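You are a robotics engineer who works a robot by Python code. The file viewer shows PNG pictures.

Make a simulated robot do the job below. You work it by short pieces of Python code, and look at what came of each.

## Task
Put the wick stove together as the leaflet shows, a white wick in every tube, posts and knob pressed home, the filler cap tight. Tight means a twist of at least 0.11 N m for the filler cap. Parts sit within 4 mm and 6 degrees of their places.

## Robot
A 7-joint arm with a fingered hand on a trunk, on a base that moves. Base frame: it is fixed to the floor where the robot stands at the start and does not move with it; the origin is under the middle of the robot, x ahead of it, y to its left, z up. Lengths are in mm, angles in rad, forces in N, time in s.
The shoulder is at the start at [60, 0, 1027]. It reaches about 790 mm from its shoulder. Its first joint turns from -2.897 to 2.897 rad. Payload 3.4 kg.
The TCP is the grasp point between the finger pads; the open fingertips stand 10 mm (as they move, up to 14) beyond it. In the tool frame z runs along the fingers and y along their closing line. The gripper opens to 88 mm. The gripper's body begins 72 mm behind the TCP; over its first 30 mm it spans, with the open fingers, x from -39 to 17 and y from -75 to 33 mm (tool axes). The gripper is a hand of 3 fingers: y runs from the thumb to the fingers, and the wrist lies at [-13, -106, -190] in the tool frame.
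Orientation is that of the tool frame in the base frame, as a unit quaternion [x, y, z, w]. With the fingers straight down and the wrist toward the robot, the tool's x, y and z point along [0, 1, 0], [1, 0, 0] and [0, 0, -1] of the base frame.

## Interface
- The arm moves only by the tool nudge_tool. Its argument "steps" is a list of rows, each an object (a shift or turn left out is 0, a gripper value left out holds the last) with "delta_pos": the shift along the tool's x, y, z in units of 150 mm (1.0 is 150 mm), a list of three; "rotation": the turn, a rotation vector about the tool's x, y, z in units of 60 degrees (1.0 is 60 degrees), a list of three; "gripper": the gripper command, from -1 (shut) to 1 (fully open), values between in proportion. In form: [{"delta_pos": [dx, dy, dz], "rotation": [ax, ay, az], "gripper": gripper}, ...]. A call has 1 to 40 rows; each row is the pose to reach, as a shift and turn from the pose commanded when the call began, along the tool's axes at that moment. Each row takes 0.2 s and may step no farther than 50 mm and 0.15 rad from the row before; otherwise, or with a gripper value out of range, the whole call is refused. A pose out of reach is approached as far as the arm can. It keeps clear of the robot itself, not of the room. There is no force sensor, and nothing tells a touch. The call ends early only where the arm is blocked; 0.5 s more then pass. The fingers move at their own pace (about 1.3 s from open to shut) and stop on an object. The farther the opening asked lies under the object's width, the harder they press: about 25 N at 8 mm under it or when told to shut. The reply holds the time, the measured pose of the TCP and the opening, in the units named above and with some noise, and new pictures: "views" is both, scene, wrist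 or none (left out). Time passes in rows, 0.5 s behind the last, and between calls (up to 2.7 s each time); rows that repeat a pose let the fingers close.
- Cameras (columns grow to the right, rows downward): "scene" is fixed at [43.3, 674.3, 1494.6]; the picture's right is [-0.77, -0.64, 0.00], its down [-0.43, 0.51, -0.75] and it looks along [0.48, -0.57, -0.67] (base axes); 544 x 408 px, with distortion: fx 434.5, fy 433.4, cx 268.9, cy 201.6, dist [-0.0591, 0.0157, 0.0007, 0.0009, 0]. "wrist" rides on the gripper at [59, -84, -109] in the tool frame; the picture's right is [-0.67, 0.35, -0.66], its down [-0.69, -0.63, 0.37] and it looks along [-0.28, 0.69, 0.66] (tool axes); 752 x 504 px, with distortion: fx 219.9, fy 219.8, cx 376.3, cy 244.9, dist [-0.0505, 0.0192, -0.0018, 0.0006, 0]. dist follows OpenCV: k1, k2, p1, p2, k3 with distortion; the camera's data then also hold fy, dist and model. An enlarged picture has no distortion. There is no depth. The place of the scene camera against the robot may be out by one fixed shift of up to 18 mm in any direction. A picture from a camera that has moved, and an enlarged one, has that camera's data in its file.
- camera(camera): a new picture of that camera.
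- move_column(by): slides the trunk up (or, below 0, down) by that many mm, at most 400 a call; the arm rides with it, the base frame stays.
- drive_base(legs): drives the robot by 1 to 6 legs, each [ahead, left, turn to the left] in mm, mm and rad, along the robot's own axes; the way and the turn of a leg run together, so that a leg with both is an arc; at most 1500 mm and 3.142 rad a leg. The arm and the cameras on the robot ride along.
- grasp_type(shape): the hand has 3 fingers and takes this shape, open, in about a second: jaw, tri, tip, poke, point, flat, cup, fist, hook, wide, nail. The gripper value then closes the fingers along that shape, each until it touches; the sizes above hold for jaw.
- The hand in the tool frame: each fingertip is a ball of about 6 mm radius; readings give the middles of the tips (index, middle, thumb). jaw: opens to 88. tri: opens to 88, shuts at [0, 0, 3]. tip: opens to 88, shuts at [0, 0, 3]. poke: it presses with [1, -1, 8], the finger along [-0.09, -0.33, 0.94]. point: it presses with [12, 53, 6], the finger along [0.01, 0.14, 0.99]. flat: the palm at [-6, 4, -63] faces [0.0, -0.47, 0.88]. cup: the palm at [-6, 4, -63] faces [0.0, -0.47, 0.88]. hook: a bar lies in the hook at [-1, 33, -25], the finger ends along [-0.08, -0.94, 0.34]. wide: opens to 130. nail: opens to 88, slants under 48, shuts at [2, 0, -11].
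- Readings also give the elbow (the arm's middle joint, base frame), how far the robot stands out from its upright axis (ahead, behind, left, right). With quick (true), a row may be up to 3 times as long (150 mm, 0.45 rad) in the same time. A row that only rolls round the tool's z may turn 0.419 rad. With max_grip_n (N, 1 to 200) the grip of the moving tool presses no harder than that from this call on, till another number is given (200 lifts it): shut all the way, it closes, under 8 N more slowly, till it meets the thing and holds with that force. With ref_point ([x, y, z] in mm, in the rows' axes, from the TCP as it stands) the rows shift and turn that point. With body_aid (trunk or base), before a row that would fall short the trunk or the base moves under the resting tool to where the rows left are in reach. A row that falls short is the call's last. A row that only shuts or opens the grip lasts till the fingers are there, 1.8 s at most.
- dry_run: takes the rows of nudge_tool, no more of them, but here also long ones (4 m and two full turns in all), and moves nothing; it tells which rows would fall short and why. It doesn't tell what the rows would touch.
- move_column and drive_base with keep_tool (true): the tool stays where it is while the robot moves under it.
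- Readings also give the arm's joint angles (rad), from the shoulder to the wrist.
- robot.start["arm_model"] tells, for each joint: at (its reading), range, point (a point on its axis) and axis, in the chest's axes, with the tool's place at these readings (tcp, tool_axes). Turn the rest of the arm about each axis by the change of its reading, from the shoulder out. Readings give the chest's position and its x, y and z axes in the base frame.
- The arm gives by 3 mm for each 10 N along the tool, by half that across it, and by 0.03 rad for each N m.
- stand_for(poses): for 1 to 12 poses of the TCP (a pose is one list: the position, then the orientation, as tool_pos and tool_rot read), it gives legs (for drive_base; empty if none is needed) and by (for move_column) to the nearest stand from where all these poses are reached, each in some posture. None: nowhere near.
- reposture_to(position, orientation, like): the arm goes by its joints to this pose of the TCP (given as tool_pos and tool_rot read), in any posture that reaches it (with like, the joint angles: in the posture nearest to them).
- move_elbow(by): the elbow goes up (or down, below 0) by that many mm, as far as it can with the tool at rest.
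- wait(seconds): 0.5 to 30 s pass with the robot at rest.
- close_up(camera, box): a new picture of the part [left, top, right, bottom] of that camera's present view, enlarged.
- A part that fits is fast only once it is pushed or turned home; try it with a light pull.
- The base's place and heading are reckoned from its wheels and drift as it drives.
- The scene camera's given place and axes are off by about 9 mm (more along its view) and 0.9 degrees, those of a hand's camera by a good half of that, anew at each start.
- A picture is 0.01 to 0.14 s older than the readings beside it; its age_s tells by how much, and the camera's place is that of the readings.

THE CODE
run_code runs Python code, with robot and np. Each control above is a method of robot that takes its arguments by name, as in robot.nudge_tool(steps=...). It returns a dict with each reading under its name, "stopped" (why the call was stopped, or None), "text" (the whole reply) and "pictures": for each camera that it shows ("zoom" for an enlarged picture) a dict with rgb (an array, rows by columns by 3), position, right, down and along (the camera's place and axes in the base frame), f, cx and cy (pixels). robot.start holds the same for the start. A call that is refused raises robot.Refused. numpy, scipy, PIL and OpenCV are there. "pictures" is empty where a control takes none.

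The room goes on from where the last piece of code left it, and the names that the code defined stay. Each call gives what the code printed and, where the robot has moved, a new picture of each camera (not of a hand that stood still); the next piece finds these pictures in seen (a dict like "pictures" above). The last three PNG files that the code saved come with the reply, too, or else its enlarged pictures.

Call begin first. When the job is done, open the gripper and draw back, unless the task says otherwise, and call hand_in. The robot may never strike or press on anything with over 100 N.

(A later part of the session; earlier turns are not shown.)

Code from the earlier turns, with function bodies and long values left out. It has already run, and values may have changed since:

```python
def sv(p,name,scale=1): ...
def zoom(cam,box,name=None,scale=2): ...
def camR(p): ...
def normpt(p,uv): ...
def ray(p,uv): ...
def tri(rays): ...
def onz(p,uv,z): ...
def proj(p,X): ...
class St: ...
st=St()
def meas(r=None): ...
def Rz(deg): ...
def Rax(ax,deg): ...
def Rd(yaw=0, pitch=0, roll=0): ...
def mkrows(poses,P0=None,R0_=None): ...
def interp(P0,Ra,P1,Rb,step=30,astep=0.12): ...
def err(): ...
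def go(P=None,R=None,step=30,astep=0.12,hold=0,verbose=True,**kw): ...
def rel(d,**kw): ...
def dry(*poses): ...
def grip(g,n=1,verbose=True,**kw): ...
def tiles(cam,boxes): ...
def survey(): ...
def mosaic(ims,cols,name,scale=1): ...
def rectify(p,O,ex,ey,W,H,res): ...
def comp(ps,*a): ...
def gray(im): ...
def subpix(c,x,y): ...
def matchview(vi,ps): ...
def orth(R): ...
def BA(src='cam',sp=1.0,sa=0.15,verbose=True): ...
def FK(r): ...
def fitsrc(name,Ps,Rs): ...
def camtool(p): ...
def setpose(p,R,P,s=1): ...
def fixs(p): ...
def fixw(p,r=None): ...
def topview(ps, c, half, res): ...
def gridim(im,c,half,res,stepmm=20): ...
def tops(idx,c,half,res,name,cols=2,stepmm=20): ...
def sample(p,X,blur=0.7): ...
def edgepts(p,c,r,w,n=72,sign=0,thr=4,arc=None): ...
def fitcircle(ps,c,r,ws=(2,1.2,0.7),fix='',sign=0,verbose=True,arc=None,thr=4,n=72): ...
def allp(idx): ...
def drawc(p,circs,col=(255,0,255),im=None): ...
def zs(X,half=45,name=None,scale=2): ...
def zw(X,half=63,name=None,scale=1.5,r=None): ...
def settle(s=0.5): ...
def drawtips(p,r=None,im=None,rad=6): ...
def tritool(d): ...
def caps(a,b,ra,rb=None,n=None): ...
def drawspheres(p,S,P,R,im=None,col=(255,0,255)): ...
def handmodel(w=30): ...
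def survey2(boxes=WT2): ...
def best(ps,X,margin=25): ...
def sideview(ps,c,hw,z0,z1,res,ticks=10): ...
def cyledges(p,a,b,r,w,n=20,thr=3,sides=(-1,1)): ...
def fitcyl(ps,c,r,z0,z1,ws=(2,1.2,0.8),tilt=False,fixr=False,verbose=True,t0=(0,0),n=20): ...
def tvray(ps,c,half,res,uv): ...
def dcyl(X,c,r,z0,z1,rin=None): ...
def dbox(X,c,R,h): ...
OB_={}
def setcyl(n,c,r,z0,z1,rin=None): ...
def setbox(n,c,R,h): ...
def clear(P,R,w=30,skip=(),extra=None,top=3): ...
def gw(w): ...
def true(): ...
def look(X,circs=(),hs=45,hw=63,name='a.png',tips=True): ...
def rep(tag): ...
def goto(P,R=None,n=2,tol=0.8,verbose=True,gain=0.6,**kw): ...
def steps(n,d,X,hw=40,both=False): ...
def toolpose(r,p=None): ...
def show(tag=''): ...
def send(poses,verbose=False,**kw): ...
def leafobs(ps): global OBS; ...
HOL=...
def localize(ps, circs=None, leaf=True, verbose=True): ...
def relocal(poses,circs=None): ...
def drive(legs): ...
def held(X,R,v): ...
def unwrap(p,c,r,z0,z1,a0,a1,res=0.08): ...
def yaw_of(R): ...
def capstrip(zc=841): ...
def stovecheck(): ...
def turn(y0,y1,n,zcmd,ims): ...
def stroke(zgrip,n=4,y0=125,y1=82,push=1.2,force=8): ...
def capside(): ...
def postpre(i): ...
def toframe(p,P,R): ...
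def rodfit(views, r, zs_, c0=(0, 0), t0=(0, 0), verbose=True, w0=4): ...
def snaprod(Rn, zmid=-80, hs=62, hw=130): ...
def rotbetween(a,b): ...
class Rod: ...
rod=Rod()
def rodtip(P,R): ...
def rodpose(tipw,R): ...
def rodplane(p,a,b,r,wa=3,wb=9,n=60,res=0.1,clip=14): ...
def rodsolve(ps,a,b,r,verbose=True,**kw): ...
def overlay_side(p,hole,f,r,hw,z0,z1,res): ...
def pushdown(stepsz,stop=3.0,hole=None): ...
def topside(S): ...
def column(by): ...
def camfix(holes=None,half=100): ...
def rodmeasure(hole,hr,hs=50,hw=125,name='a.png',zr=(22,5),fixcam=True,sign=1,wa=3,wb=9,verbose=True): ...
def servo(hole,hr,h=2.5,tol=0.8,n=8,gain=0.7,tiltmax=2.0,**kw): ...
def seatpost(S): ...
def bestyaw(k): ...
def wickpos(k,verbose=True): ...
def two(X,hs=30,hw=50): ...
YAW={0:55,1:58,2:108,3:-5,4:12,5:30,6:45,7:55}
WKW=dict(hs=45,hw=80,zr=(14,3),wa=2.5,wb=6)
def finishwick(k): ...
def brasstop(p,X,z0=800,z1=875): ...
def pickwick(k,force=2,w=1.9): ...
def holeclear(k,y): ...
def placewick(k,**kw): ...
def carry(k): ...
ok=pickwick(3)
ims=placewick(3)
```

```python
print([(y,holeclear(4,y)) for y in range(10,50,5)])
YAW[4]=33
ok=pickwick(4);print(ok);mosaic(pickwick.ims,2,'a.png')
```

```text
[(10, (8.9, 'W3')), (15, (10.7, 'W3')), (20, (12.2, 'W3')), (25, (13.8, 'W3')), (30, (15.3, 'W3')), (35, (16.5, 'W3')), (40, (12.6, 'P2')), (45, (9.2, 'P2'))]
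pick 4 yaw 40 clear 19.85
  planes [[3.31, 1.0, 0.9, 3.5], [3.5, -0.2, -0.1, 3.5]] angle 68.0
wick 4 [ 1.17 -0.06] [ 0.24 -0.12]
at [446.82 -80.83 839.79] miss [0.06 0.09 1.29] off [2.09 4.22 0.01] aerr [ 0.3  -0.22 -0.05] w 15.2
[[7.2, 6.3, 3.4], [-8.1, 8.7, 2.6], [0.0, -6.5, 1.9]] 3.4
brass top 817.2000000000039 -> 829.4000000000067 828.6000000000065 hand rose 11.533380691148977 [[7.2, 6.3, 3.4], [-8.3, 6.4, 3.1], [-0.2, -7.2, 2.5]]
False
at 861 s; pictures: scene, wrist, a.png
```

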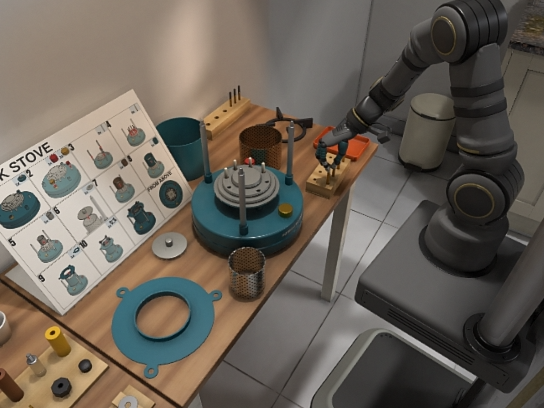

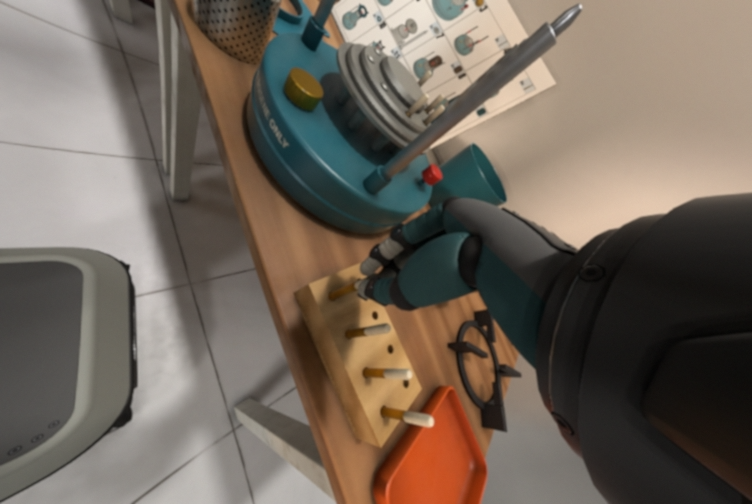

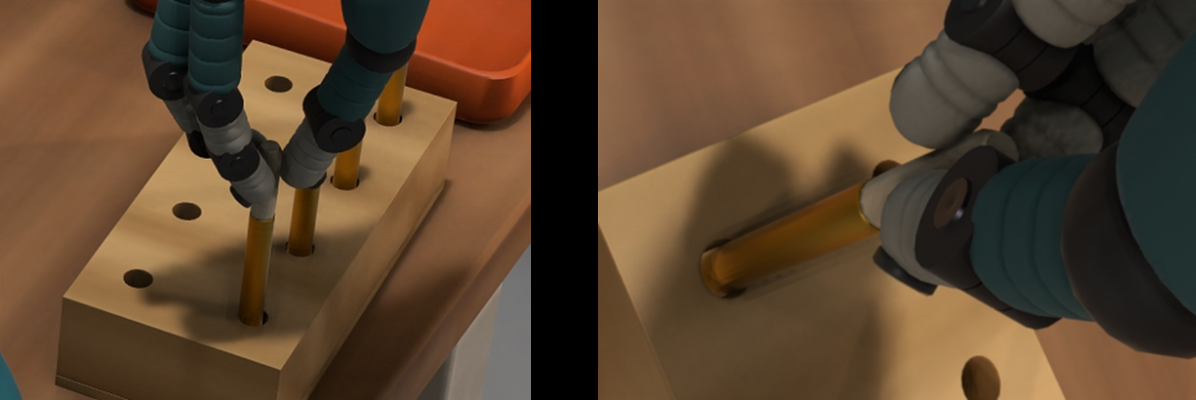

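```python
X=np.array([446.8,-80.8,830])
for i in range(4):
    settle(2);a=zs(X);print(brasstop(a,X),true()[0],st.r['fingertips'])
mosaic(two([*X[:2],835]),2,'a.png')
```

```text
829.0000000000066 [446.71 -81.11 851.33] [[7.2, 6.3, 3.4], [-8.3, 6.4, 3.1], [-0.2, -7.2, 2.5]]
829.2000000000066 [446.76 -81.11 851.33] [[7.2, 6.3, 3.4], [-8.3, 6.4, 3.1], [-0.2, -7.2, 2.5]]
829.0000000000066 [446.71 -81.11 851.33] [[7.2, 6.3, 3.4], [-8.3, 6.4, 3.1], [-0.2, -7.2, 2.5]]
829.0000000000066 [446.76 -81.11 851.38] [[7.2, 6.3, 3.4], [-8.3, 6.4, 3.1], [-0.2, -7.2, 2.5]]
at 869 s; pictures: scene, wrist, a.png
```

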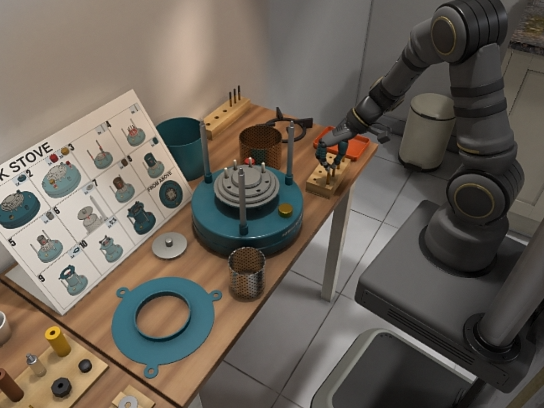

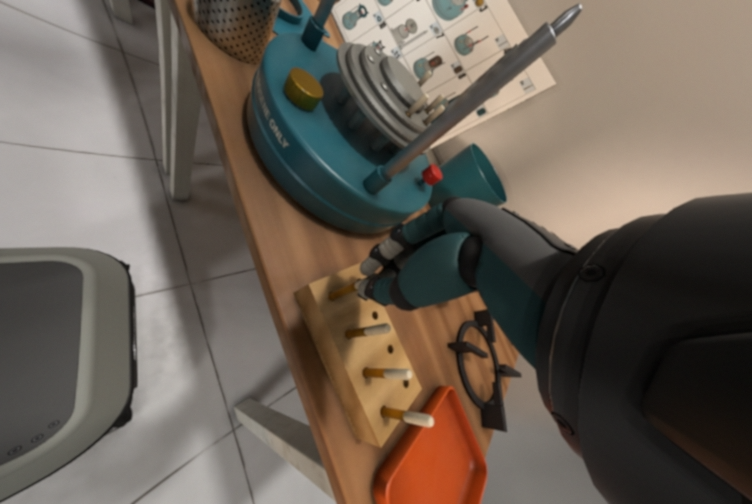

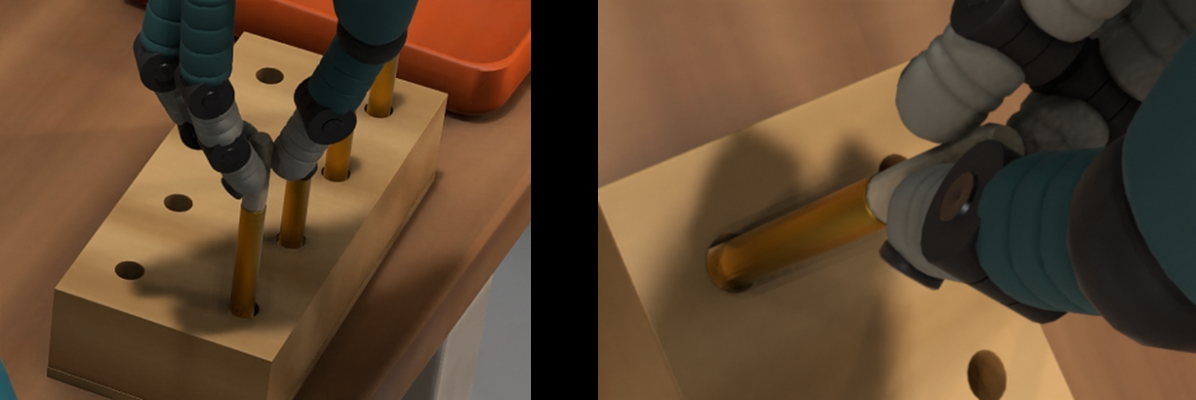

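```python
def finishpick(k,zg):
    rel([0,0,31],step=6,verbose=False)
    rod.r=3.5;rod.p=np.array([-0.3,1.5,0]);rod.d=np.array([0,0,1.]);rod.L=zg-765.3
    P,R=true();tw=rodtip(P,R)
    e,d=rodmeasure(tw,5,hs=45,hw=80,fixcam=False,zr=(14,3),wa=3,wb=9,name=None)
    del OB_['w%d'%k]
finishpick(4,839.8);mosaic(rod.ims,2,'a.png');print(st.r['fingertips'])
```

```text
planes [[3.52, 0.2, -0.4, 3.4], [3.23, 0.6, -0.6, 3.4]] angle 69.0
camshift [0. 0.] tip-hole [ 0.16 -0.62  0.47] tilt [-0.22  0.86] in hand [0.44 2.   0.  ] [-0.92 -0.79]
[[7.2, 6.3, 3.4], [-8.3, 6.4, 3.1], [-0.2, -7.2, 2.5]]
at 871 s; pictures: scene, wrist, a.png
```

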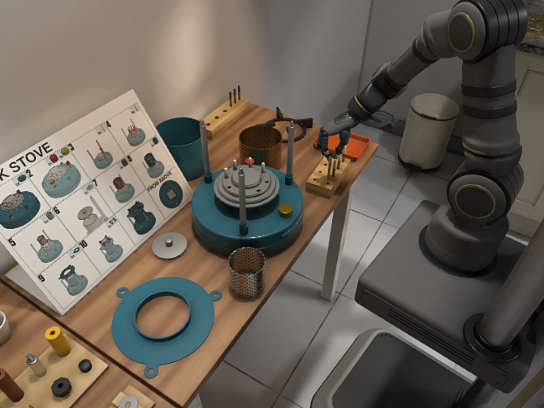

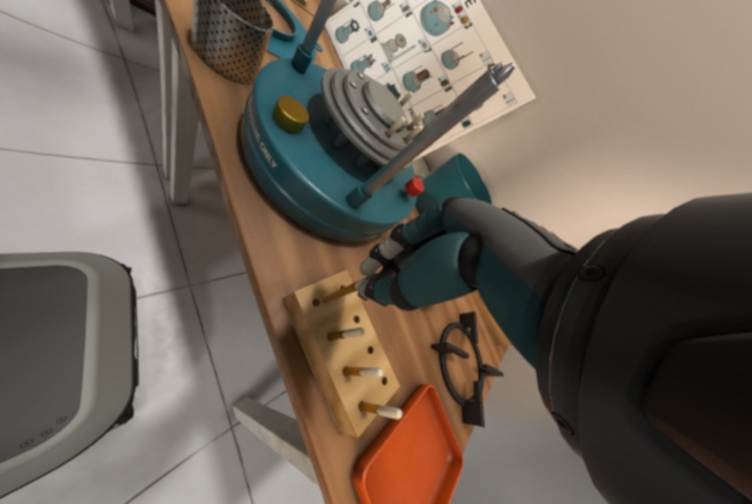

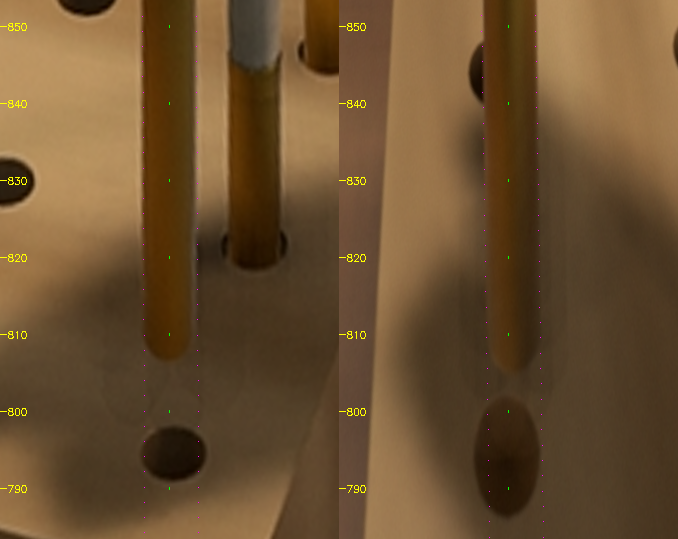

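```python
ims=placewick(4);mosaic(ims,5,'a.png')
```

```text
hole 4 clear (16.1, 'W3')
elbow [135.7, 4.6, 1290.1] tips [[7.2, 6.3, 3.4], [-8.3, 6.4, 3.1], [-0.2, -7.2, 2.5]]
camshift [-0.25 -0.61] tip-hole [ 0.35 -1.04 10.11] tilt [ 0.09 -0.62] in hand [-0.04  2.4   0.01] [-0.29 -1.05]
camshift [-0.69 -0.58] tip-hole [0.19 0.64 3.07] tilt [ 0.2  -0.98] in hand [-0.64  2.84  0.01] [ 0.02 -0.98]
camshift [-0.68  0.02] tip-hole [-0.03  1.17 -8.73] tilt [ 1.31 -0.57] in hand [-0.57  2.9   0.01] [ 0.29 -2.11]
down [500.22  96.07 910.53] dev [ 0.95  0.09 -1.17] [[7.3, 6.7, 4.3], [-8.3, 6.4, 3.1], [0.0, -7.0, 3.2]]
at 884 s; pictures: scene, wrist, a.png
```

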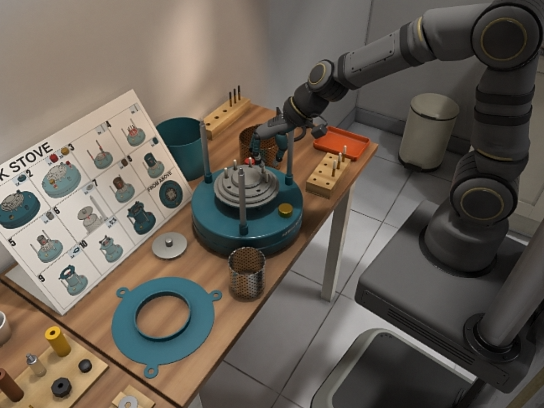

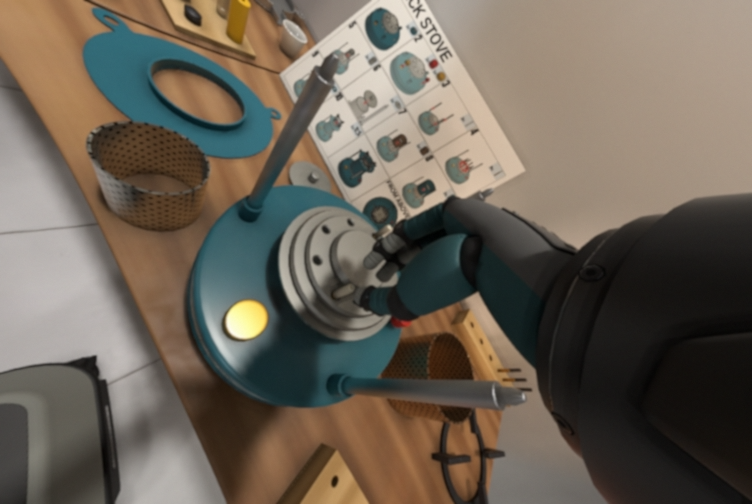

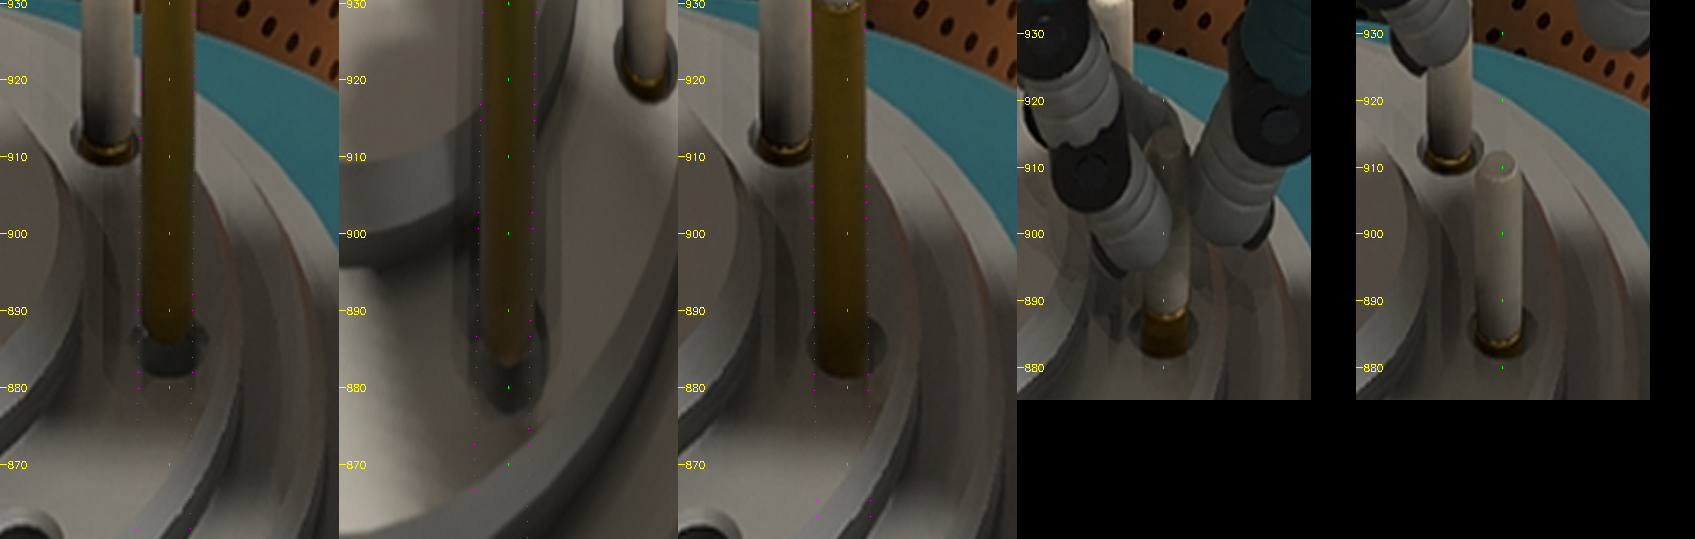

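```python
print([(y,holeclear(5,y)) for y in range(10,60,5)])
YAW[5]=30
ok=pickwick(5);print(ok);mosaic(pickwick.ims,2,'a.png')
```

```text
[(10, (21.5, 'W4')), (15, (22.8, 'W4')), (20, (24.1, 'W4')), (25, (23.4, 'W4')), (30, (22.0, 'W4')), (35, (20.6, 'W4')), (40, (19.2, 'W4')), (45, (17.7, 'W4')), (50, (16.2, 'W4')), (55, (14.8, 'W4'))]
pick 5 yaw 40 clear 19.85
  planes [[3.31, 1.2, 1.6, 3.5], [3.48, 0.3, 0.6, 3.5]] angle 69.0
wick 5 [1.14 0.45] [-0.42 -0.5 ]
at [ 453.42 -116.18  837.72] miss [-0.11 -0.35 -0.78] off [ 2.15  3.43 -0.54] aerr [ 0.57 -0.31 -0.14] w 16.3
[[8.2, 6.3, 3.2], [-7.6, 6.9, 3.3], [0.7, -7.1, 2.8]] 4.7
brass top 817.600000000004 -> 831.4000000000071 831.2000000000071 hand rose 13.544920810374947 [[7.2, 6.3, 2.9], [-7.6, 6.9, 3.3], [0.7, -7.1, 2.8]]
  planes [[3.38, 0.2, -4.0, 3.4], [3.37, -0.5, -2.8, 3.4]] angle 68.0
camshift [0. 0.] tip-hole [-2.22 -3.19  0.02] tilt [2.99 2.41] in hand [-0.91  2.68  0.01] [-0.14 -4.39]
True
at 899 s; pictures: scene, wrist, a.png
```

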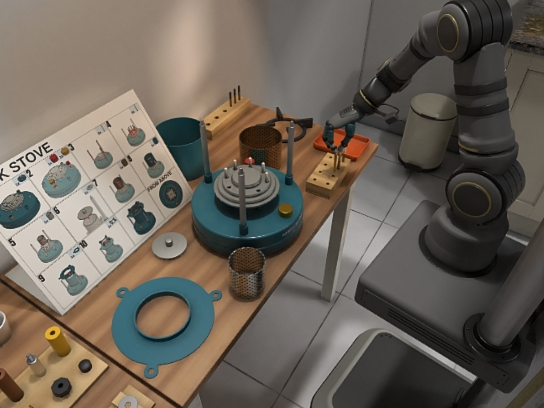

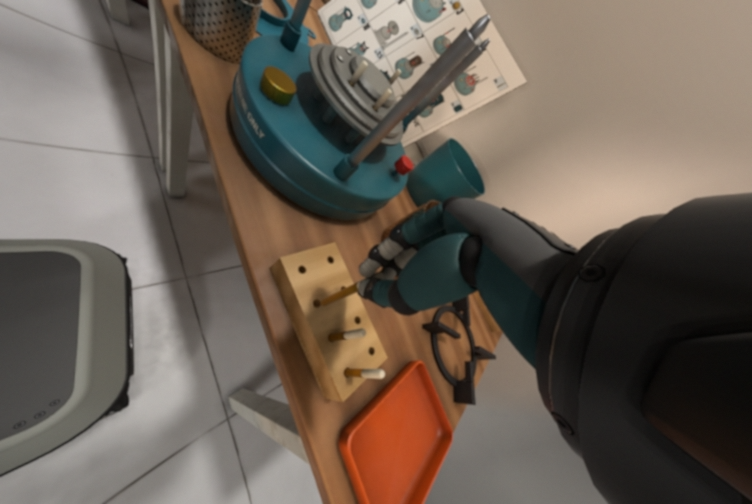

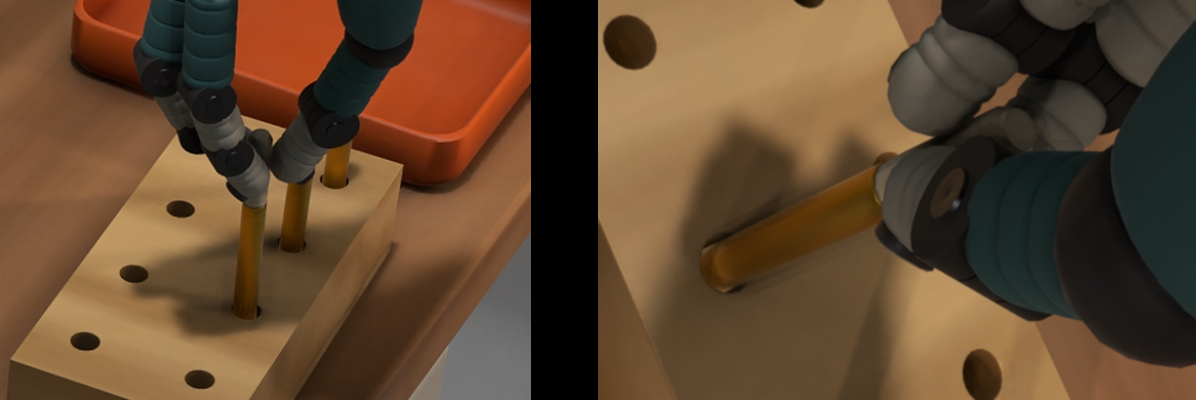

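```python
YAW[5]=35
ims=placewick(5);mosaic(ims,5,'a.png')
```

```text
hole 5 clear (20.6, 'W4')
elbow [128.9, 5.8, 1288.8] tips [[6.8, 4.8, 3.2], [-7.6, 6.9, 3.3], [-0.2, -6.5, 1.7]]
camshift [ 1.26 -0.81] tip-hole [ 3.17 -0.53  9.62] tilt [-2.47 -0.47] in hand [-0.72  1.79 -0.06] [-1.35 -2.38]
camshift [ 0.48 -0.04] tip-hole [ 1.08 -0.8   4.1 ] tilt [-0.45  0.24] in hand [-0.48  1.87 -0.05] [-1.6  -2.35]
camshift [0.18 0.03] tip-hole [ 0.52 -0.24  4.07] tilt [ 0.35 -0.73] in hand [-1.48  2.07 -0.06] [-0.33 -2.48]
camshift [-0.22 -0.17] tip-hole [-0.39 -0.36 -7.78] tilt [-0.36  0.5 ] in hand [-0.9   2.27 -0.04] [-1.73 -2.59]
down [496.58 132.08 911.85] dev [1.7  0.42 1.01] [[6.6, 4.5, 3.6], [-6.6, 6.9, 3.3], [0.0, -7.0, 2.4]]
at 913 s; pictures: scene, wrist, a.png
```

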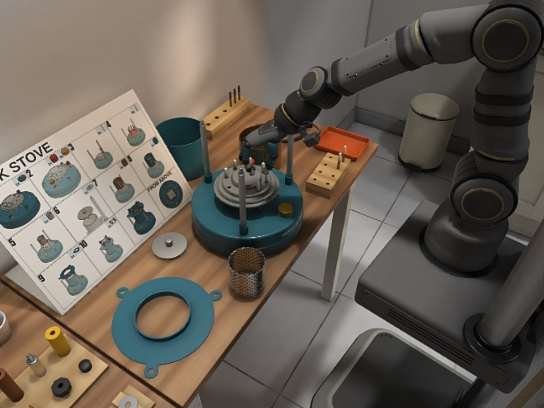

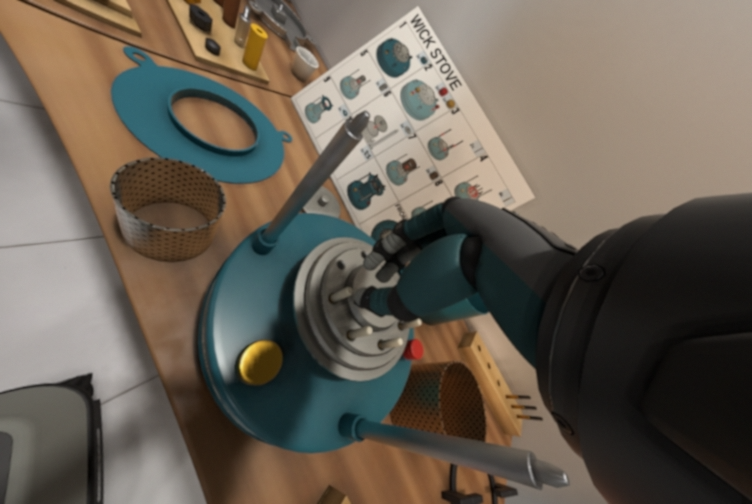

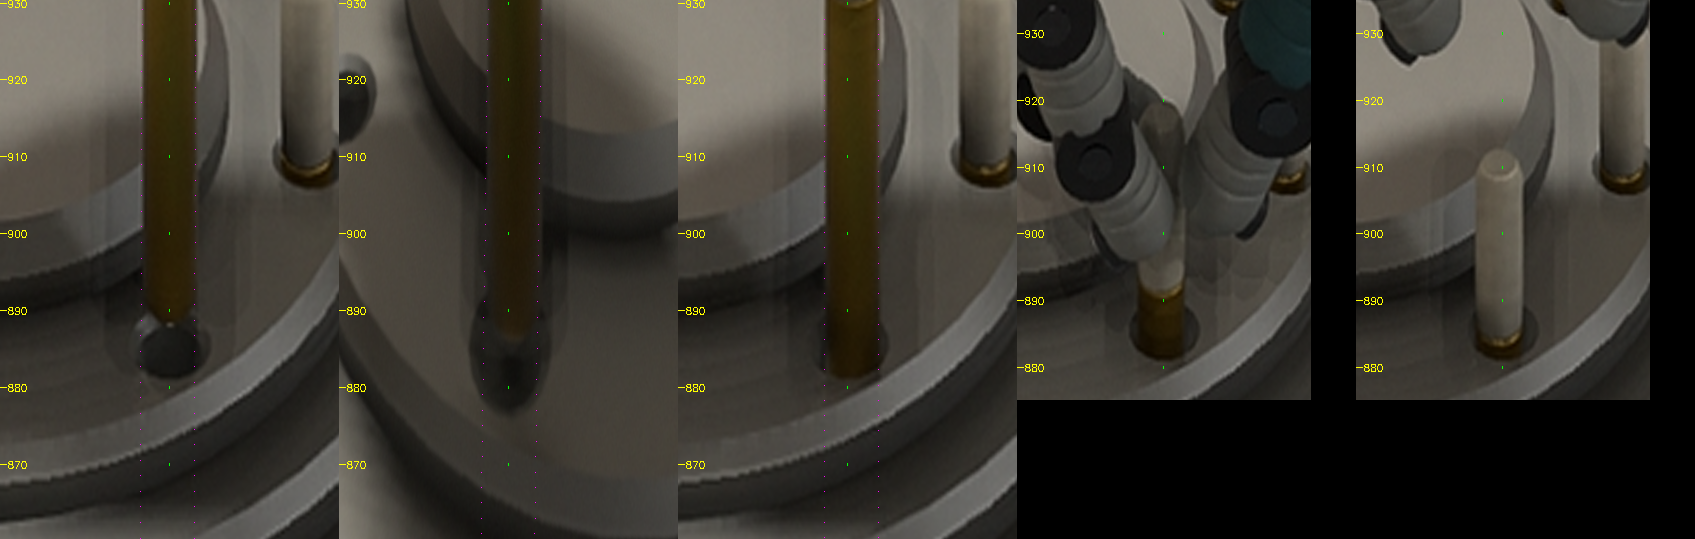

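```python
print([(y,holeclear(6,y)) for y in range(10,110,10)])
print([(y,holeclear(7,y)) for y in range(10,110,10)])
ok=pickwick(6);print(ok);mosaic(pickwick.ims,2,'a.png')
```

```text
[(10, (14.8, 'W5')), (20, (11.9, 'W5')), (30, (9.4, 'W5')), (40, (7.6, 'W5')), (50, (6.8, 'W5')), (60, (7.0, 'W5')), (70, (8.3, 'W5')), (80, (10.5, 'W5')), (90, (13.2, 'W5')), (100, (16.1, 'W5'))]
[(10, (8.9, 'W0')), (20, (12.2, 'W0')), (30, (15.3, 'W0')), (40, (17.7, 'W0')), (50, (20.3, 'W0')), (60, (22.8, 'W0')), (70, (23.4, 'W0')), (80, (20.6, 'W0')), (90, (17.7, 'W0')), (100, (14.8, 'W0'))]
pick 6 yaw 40 clear 19.85
  planes [[3.3, 1.2, 1.8, 3.5], [3.51, 1.2, 1.3, 3.4]] angle 70.0
wick 6 [0.72 1.3 ] [-0.88 -0.26]
at [ 460.14 -150.85  838.1 ] miss [ 0.08 -0.29 -0.4 ] off [ 2.69  4.39 -0.41] aerr [ 0.38 -0.13 -0.03] w 16.6
[[7.5, 6.4, 2.5], [-7.0, 8.3, 3.1], [-0.1, -7.1, 2.1]] 2.2
brass top 818.0000000000041 -> 830.600000000007 830.800000000007 hand rose 14.087416592537465 [[7.5, 6.4, 2.5], [-6.8, 7.1, 3.0], [-0.4, -6.9, 2.3]]
  planes [[3.34, 1.0, 1.1, 3.4], [3.16, 0.1, -1.2, 3.4]] angle 71.0
camshift [0. 0.] tip-hole [ 1.63 -0.97 -0.13] tilt [-0.92  0.78] in hand [-0.4   2.48  0.01] [-1.43 -0.22]
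True
at 929 s; pictures: scene, wrist, a.png
```

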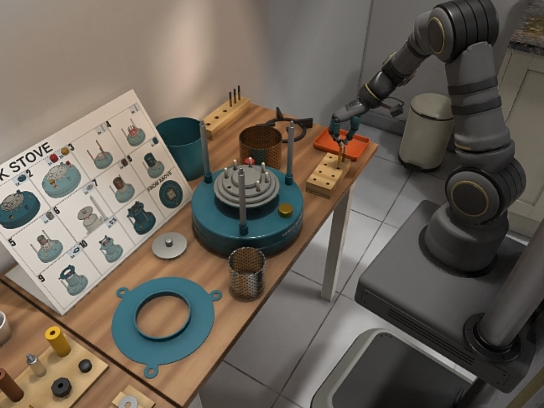

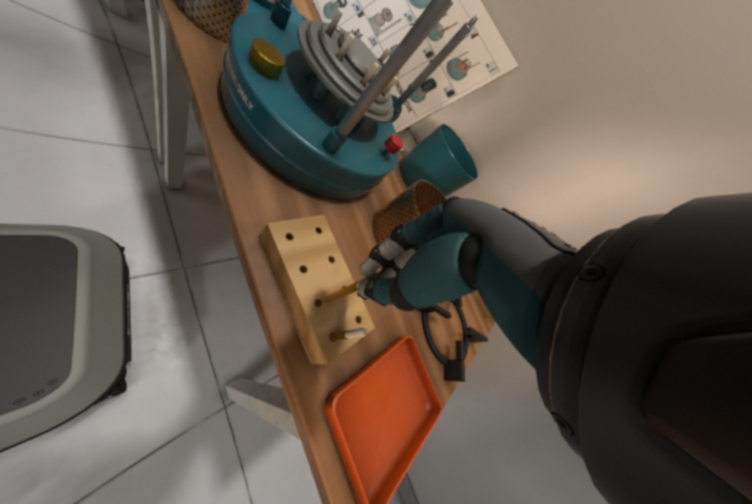

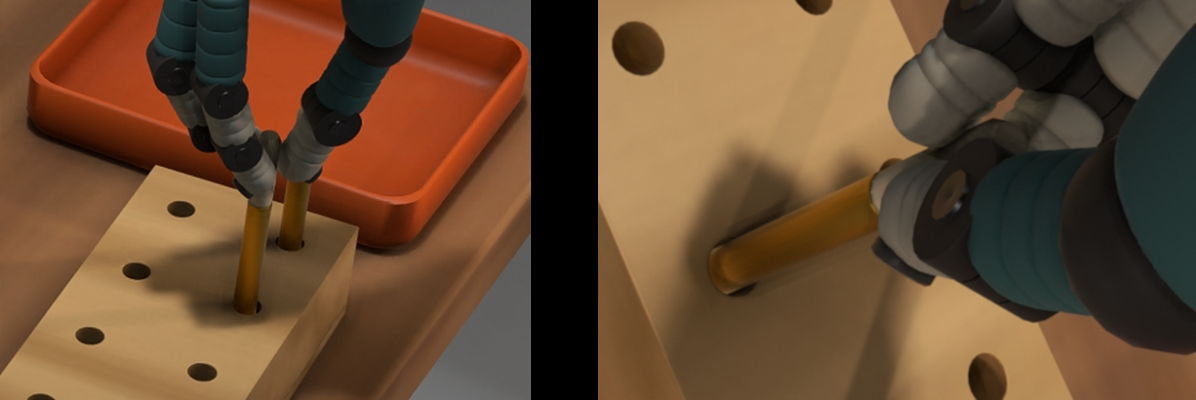

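```python
YAW[7]=35;YAW[6]=35
H=carry(7);rod.L+=0.8
ok=servo(H,5.17,h=5,tol=1.2,tiltmax=2.0,**WKW);i1=rod.ims;print(ok)
ms=[]
for i in range(2):
    e,d=rodmeasure(H,5.17,name=None,verbose=False,**WKW);ms.append((rod.p.copy(),rod.d.copy(),rod.sh.copy()))
mosaic(i1+rod.ims,4,'a.png')
```

```text
elbow [188.8, 27.5, 1271.5] tips [[7.5, 6.4, 2.5], [-6.8, 7.1, 3.0], [-0.4, -6.9, 2.3]]
camshift [-0.58 -0.34] tip-hole [-2.99 -0.54  9.87] tilt [1.63 0.53] in hand [0.09 2.72 0.02] [-0.98 -2.17]
camshift [-0.77 -0.29] tip-hole [-0.69  0.    5.83] tilt [-0.43 -0.58] in hand [-0.18  2.17 -0.  ] [-0.88 -1.37]
True
camshift [-0.77 -0.29] tip-hole [-0.85 -0.12  5.83] tilt [-0.58 -0.29] in hand [ 0.23  2.02 -0.  ] [-1.2  -1.41]
camshift [-0.74 -0.3 ] tip-hole [-0.82 -0.14  5.82] tilt [-0.54 -0.18] in hand [0.3  2.13 0.  ] [-1.27 -1.5 ]
at 937 s; pictures: scene, wrist, a.png
```

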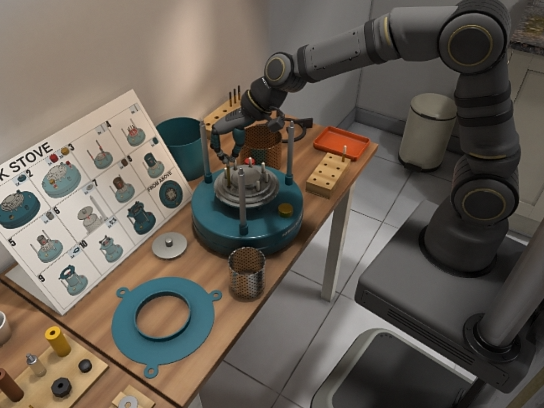

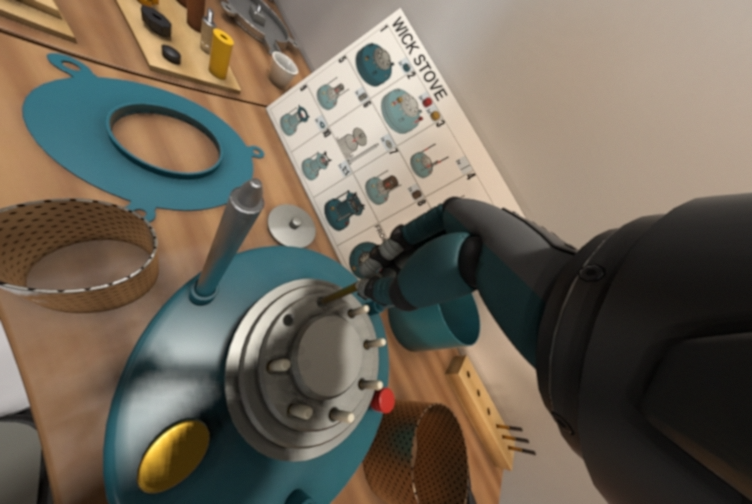

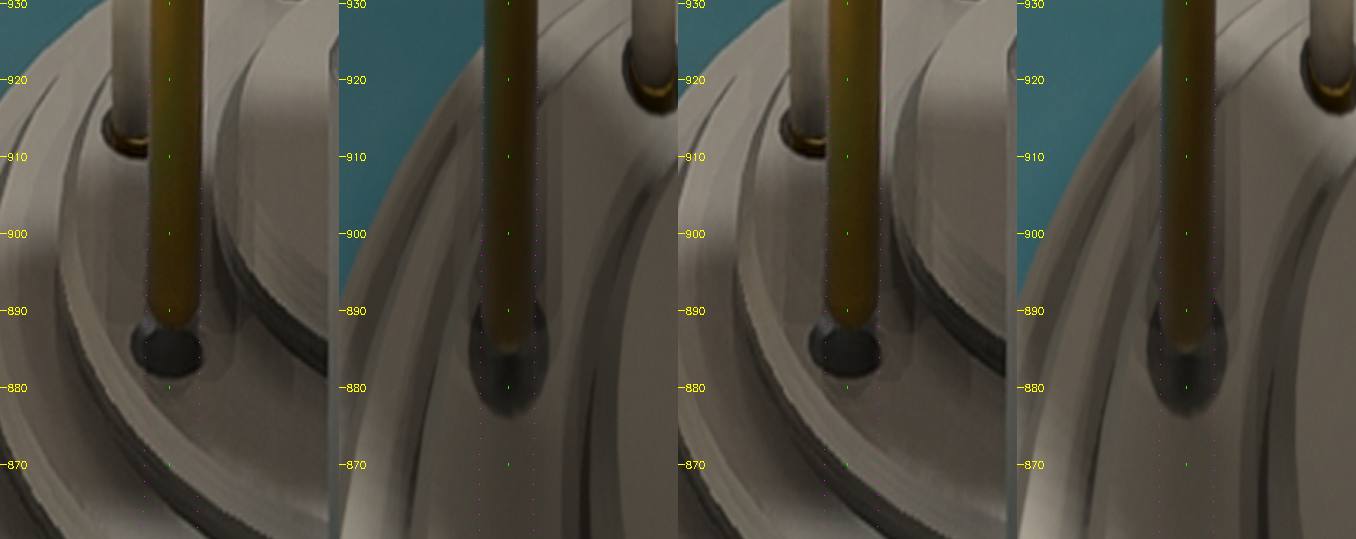

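```python
H=HOL[6][:3].copy()
def wristrod(H):
    P,R=true();tipw=rodtip(P,R);g=P+R@rod.p
    b=zw((tipw*2+g)/3,80);a=zs((tipw*2+g)/3,45)
    sh=camfix();b=setpose(b,camR(b),b['position']+sh)
    P,R=b['tool'];P=P+sh;tipw=rodtip(P,R);g=P+R@rod.p;dw=R@rod.d
    f=lambda z: g+dw*(z-g[2])/dw[2]
    print('camshift',sh,'tip-hole (model)',tipw-H,'tilt',np.degrees(dw[:2]))
    wristrod.e=tipw-H;rod.sh=sh
    return [overlay_side(p,H,f,rod.r,22,H[2]-25,H[2]+45,0.13) for p in (a,b)]
P,R=true();Pd=H+[0,0,4.5]-R@(rod.p+rod.d*rod.L)-rod.sh
goto(Pd,st.R,step=10,tol=0.6,n=3)
ims=wristrod(H);mosaic(ims+i1[1:],3,'a.png')
```

```text
at [517.04 158.85 963.55] miss [-0.38  0.18  0.2 ] off [2.45 4.13 0.29] aerr [ 0.25 -0.04 -0.12] w 0.5
camshift [-0.49 -0.09  0.  ] tip-hole (model) [-0.05 -0.03  4.87] tilt [0.53 0.17]
at 940 s; pictures: scene, wrist, a.png
```

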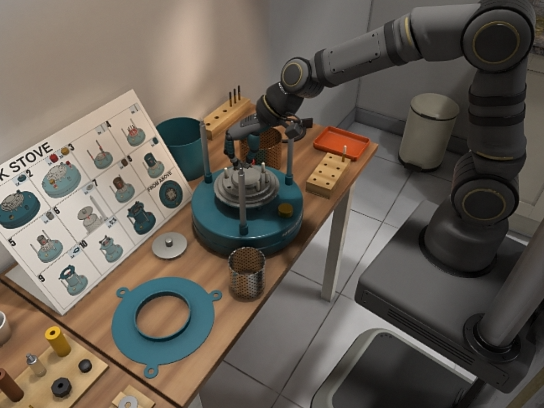

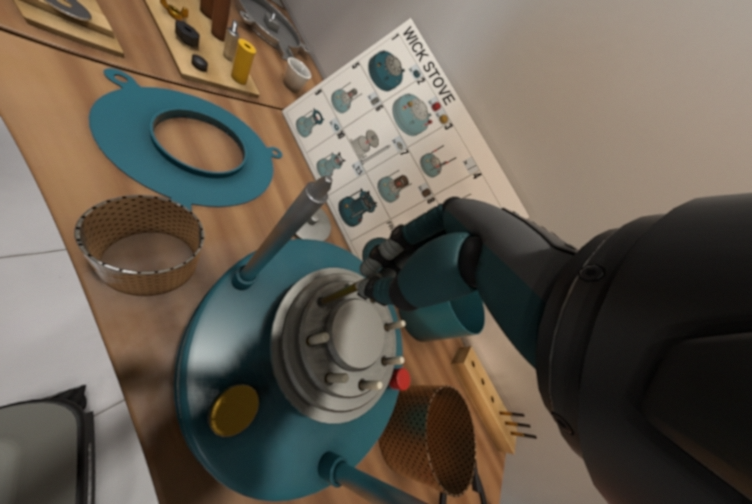

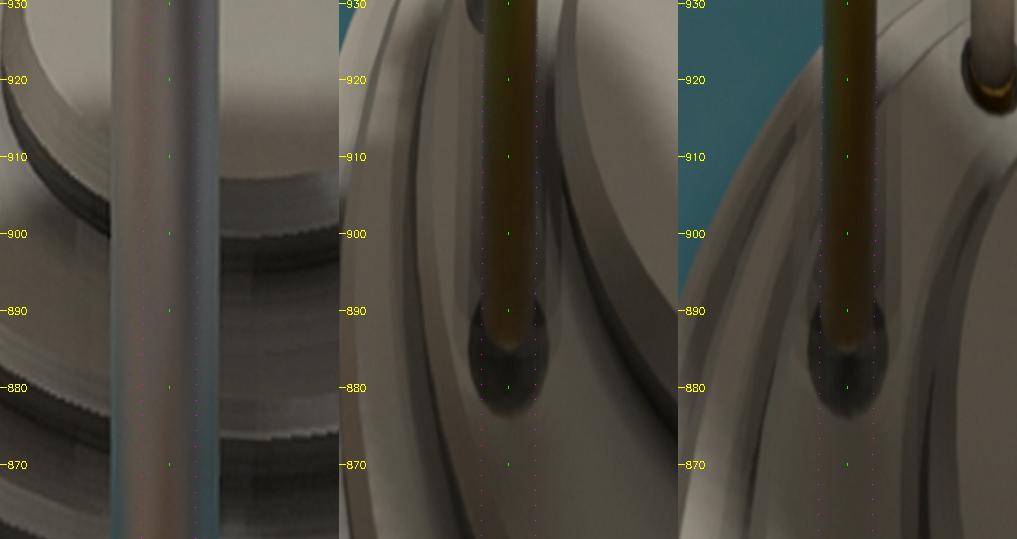

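```python
rel([0,0,-13],step=4,verbose=False)
ims=wristrod(H);mosaic(ims+two([*H[:2],930],hs=30,hw=70)[1:],3,'a.png');print(st.r['fingertips'])
```

```text
camshift [-0.74 -0.56  0.  ] tip-hole (model) [ 1.44 -0.76 -7.11] tilt [0.56 0.12]
[[7.5, 6.4, 2.5], [-6.8, 7.1, 3.0], [-0.4, -6.9, 2.3]]
at 941 s; pictures: scene, wrist, a.png
```

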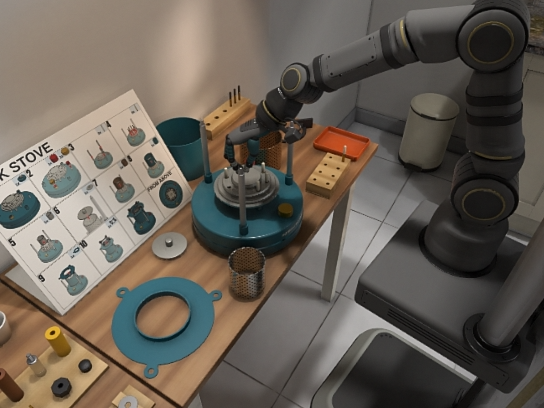

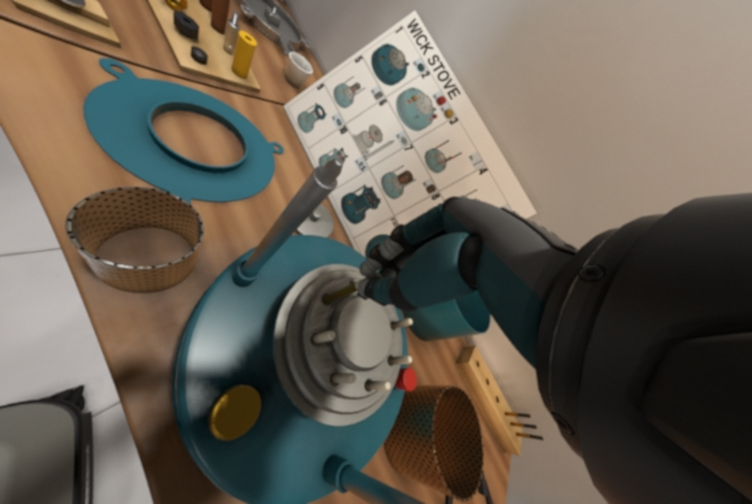

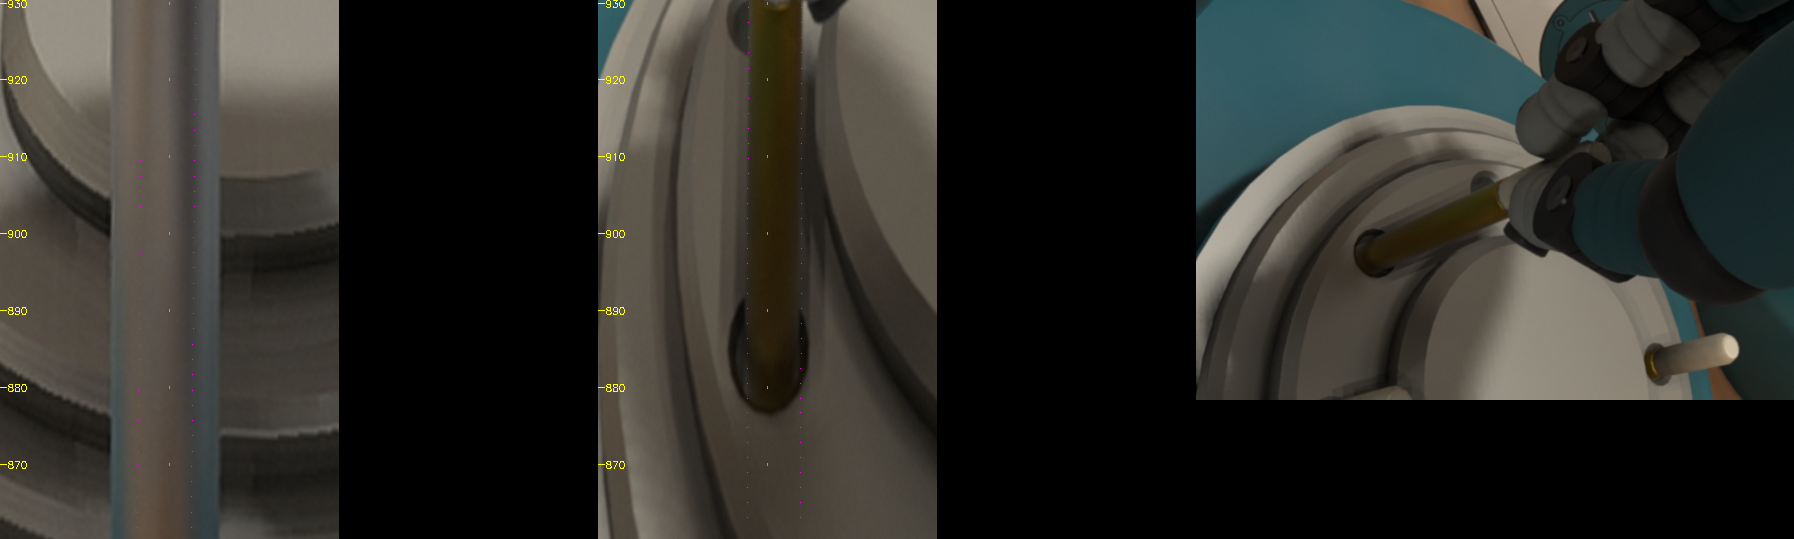

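```python
i3=finishwick(6);mosaic(i3,3,'b.png')
ok=pickwick(7);print(ok);mosaic(pickwick.ims,2,'a.png')
```

```text
down [518.1  159.46 912.88] dev [ 1.14 -0.22  2.43] [[7.5, 6.4, 2.5], [-6.8, 7.1, 3.0], [-0.4, -6.9, 2.3]]
pick 7 yaw 45 clear 20.0
  planes [[3.42, 1.6, 1.9, 3.6], [3.6, 0.6, 0.7, 3.5]] angle 76.0
wick 7 [1.35 0.91] [-0.39 -0.24]
at [ 467.01 -185.36  837.74] miss [-0.41  1.24 -0.76] off [ 2.2   4.   -0.01] aerr [ 0.35 -0.1  -0.09] w 16.2
[[7.4, 7.3, 2.5], [-6.9, 8.6, 3.0], [-0.3, -5.5, 1.9]] 4.0
brass top 817.400000000004 -> 829.4000000000067 829.6000000000067 hand rose 12.028381704480353 [[7.4, 7.3, 2.5], [-6.9, 7.7, 3.0], [-0.3, -5.5, 1.9]]
  planes [[3.57, 1.5, 0.6, 3.5], [3.45, 0.5, -0.5, 3.5]] angle 76.0
camshift [0. 0.] tip-hole [ 0.84 -0.34  0.13] tilt [0.35 0.86] in hand [-0.5   3.25  0.01] [-0.51 -1.13]
True
at 961 s; pictures: scene, wrist, b.png, a.png
```

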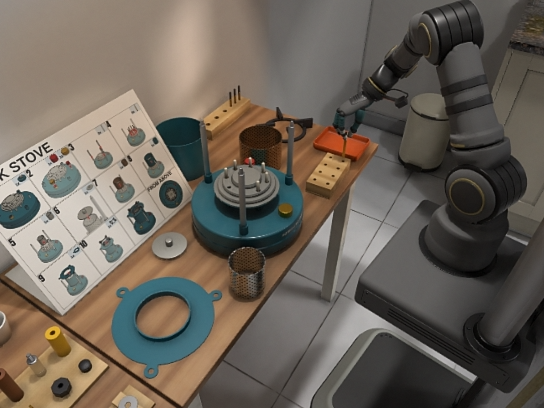

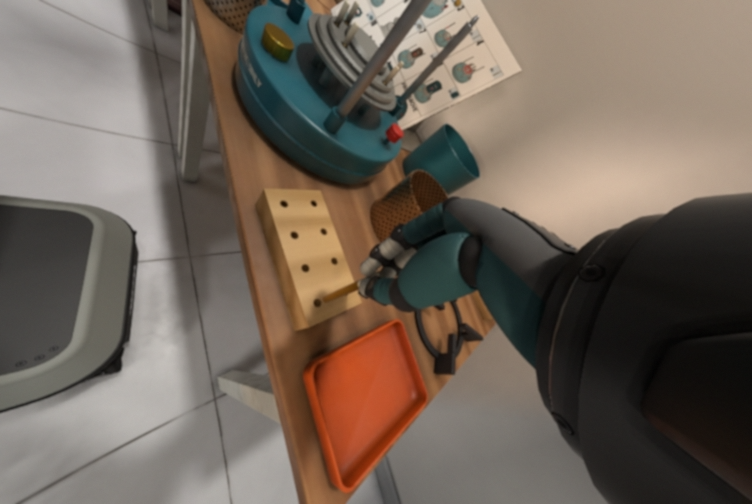

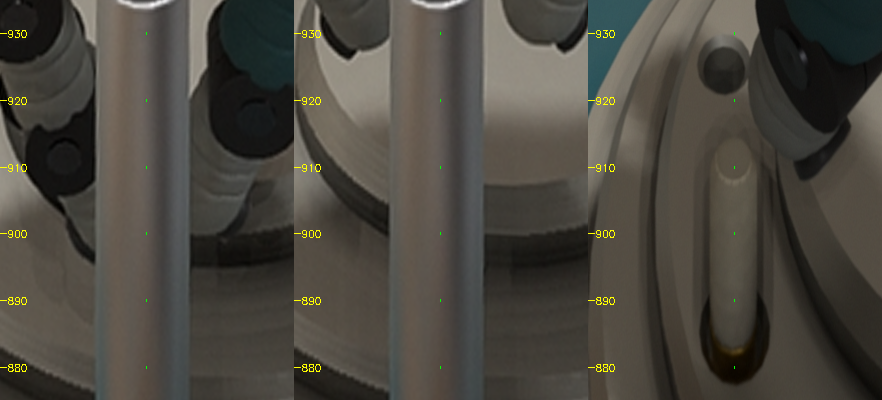

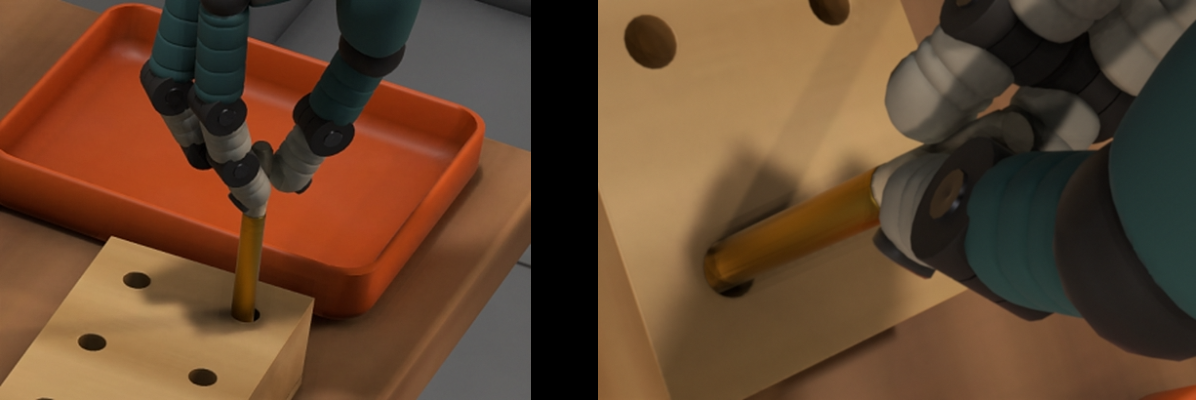

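```python
print([(y,holeclear(7,y)) for y in range(40,100,10)])
YAW[7]=60
ims=placewick(7);mosaic(ims,5,'a.png')
```

```text
[(40, (11.8, 'W6')), (50, (14.6, 'W6')), (60, (17.6, 'W6')), (70, (20.5, 'W6')), (80, (20.6, 'W0')), (90, (17.7, 'W0'))]
hole 7 clear (17.6, 'W6')
elbow [217.5, 31.6, 1262.6] tips [[7.4, 7.3, 2.5], [-6.6, 7.1, 3.6], [-1.0, -6.7, 3.0]]
camshift [-0.02 -0.69] tip-hole [-0.48  2.96 10.34] tilt [ 0.77 -3.23] in hand [-0.76  2.5  -0.01] [1.74 0.96]
camshift [-0.18 -0.34] tip-hole [-0.11 -0.66  3.56] tilt [-0.32  0.48] in hand [-0.33  2.84 -0.03] [1.17 0.71]
camshift [ 0.35 -0.39] tip-hole [ 0.71 -0.14 -8.5 ] tilt [-0.56  0.58] in hand [-0.02  2.68 -0.04] [0.83 0.76]
down [552.35 163.4  912.35] dev [ 0.32 -0.4   0.06] [[7.4, 7.3, 2.5], [-6.6, 7.1, 3.6], [-1.0, -6.7, 3.0]]
at 975 s; pictures: scene, wrist, a.png
```

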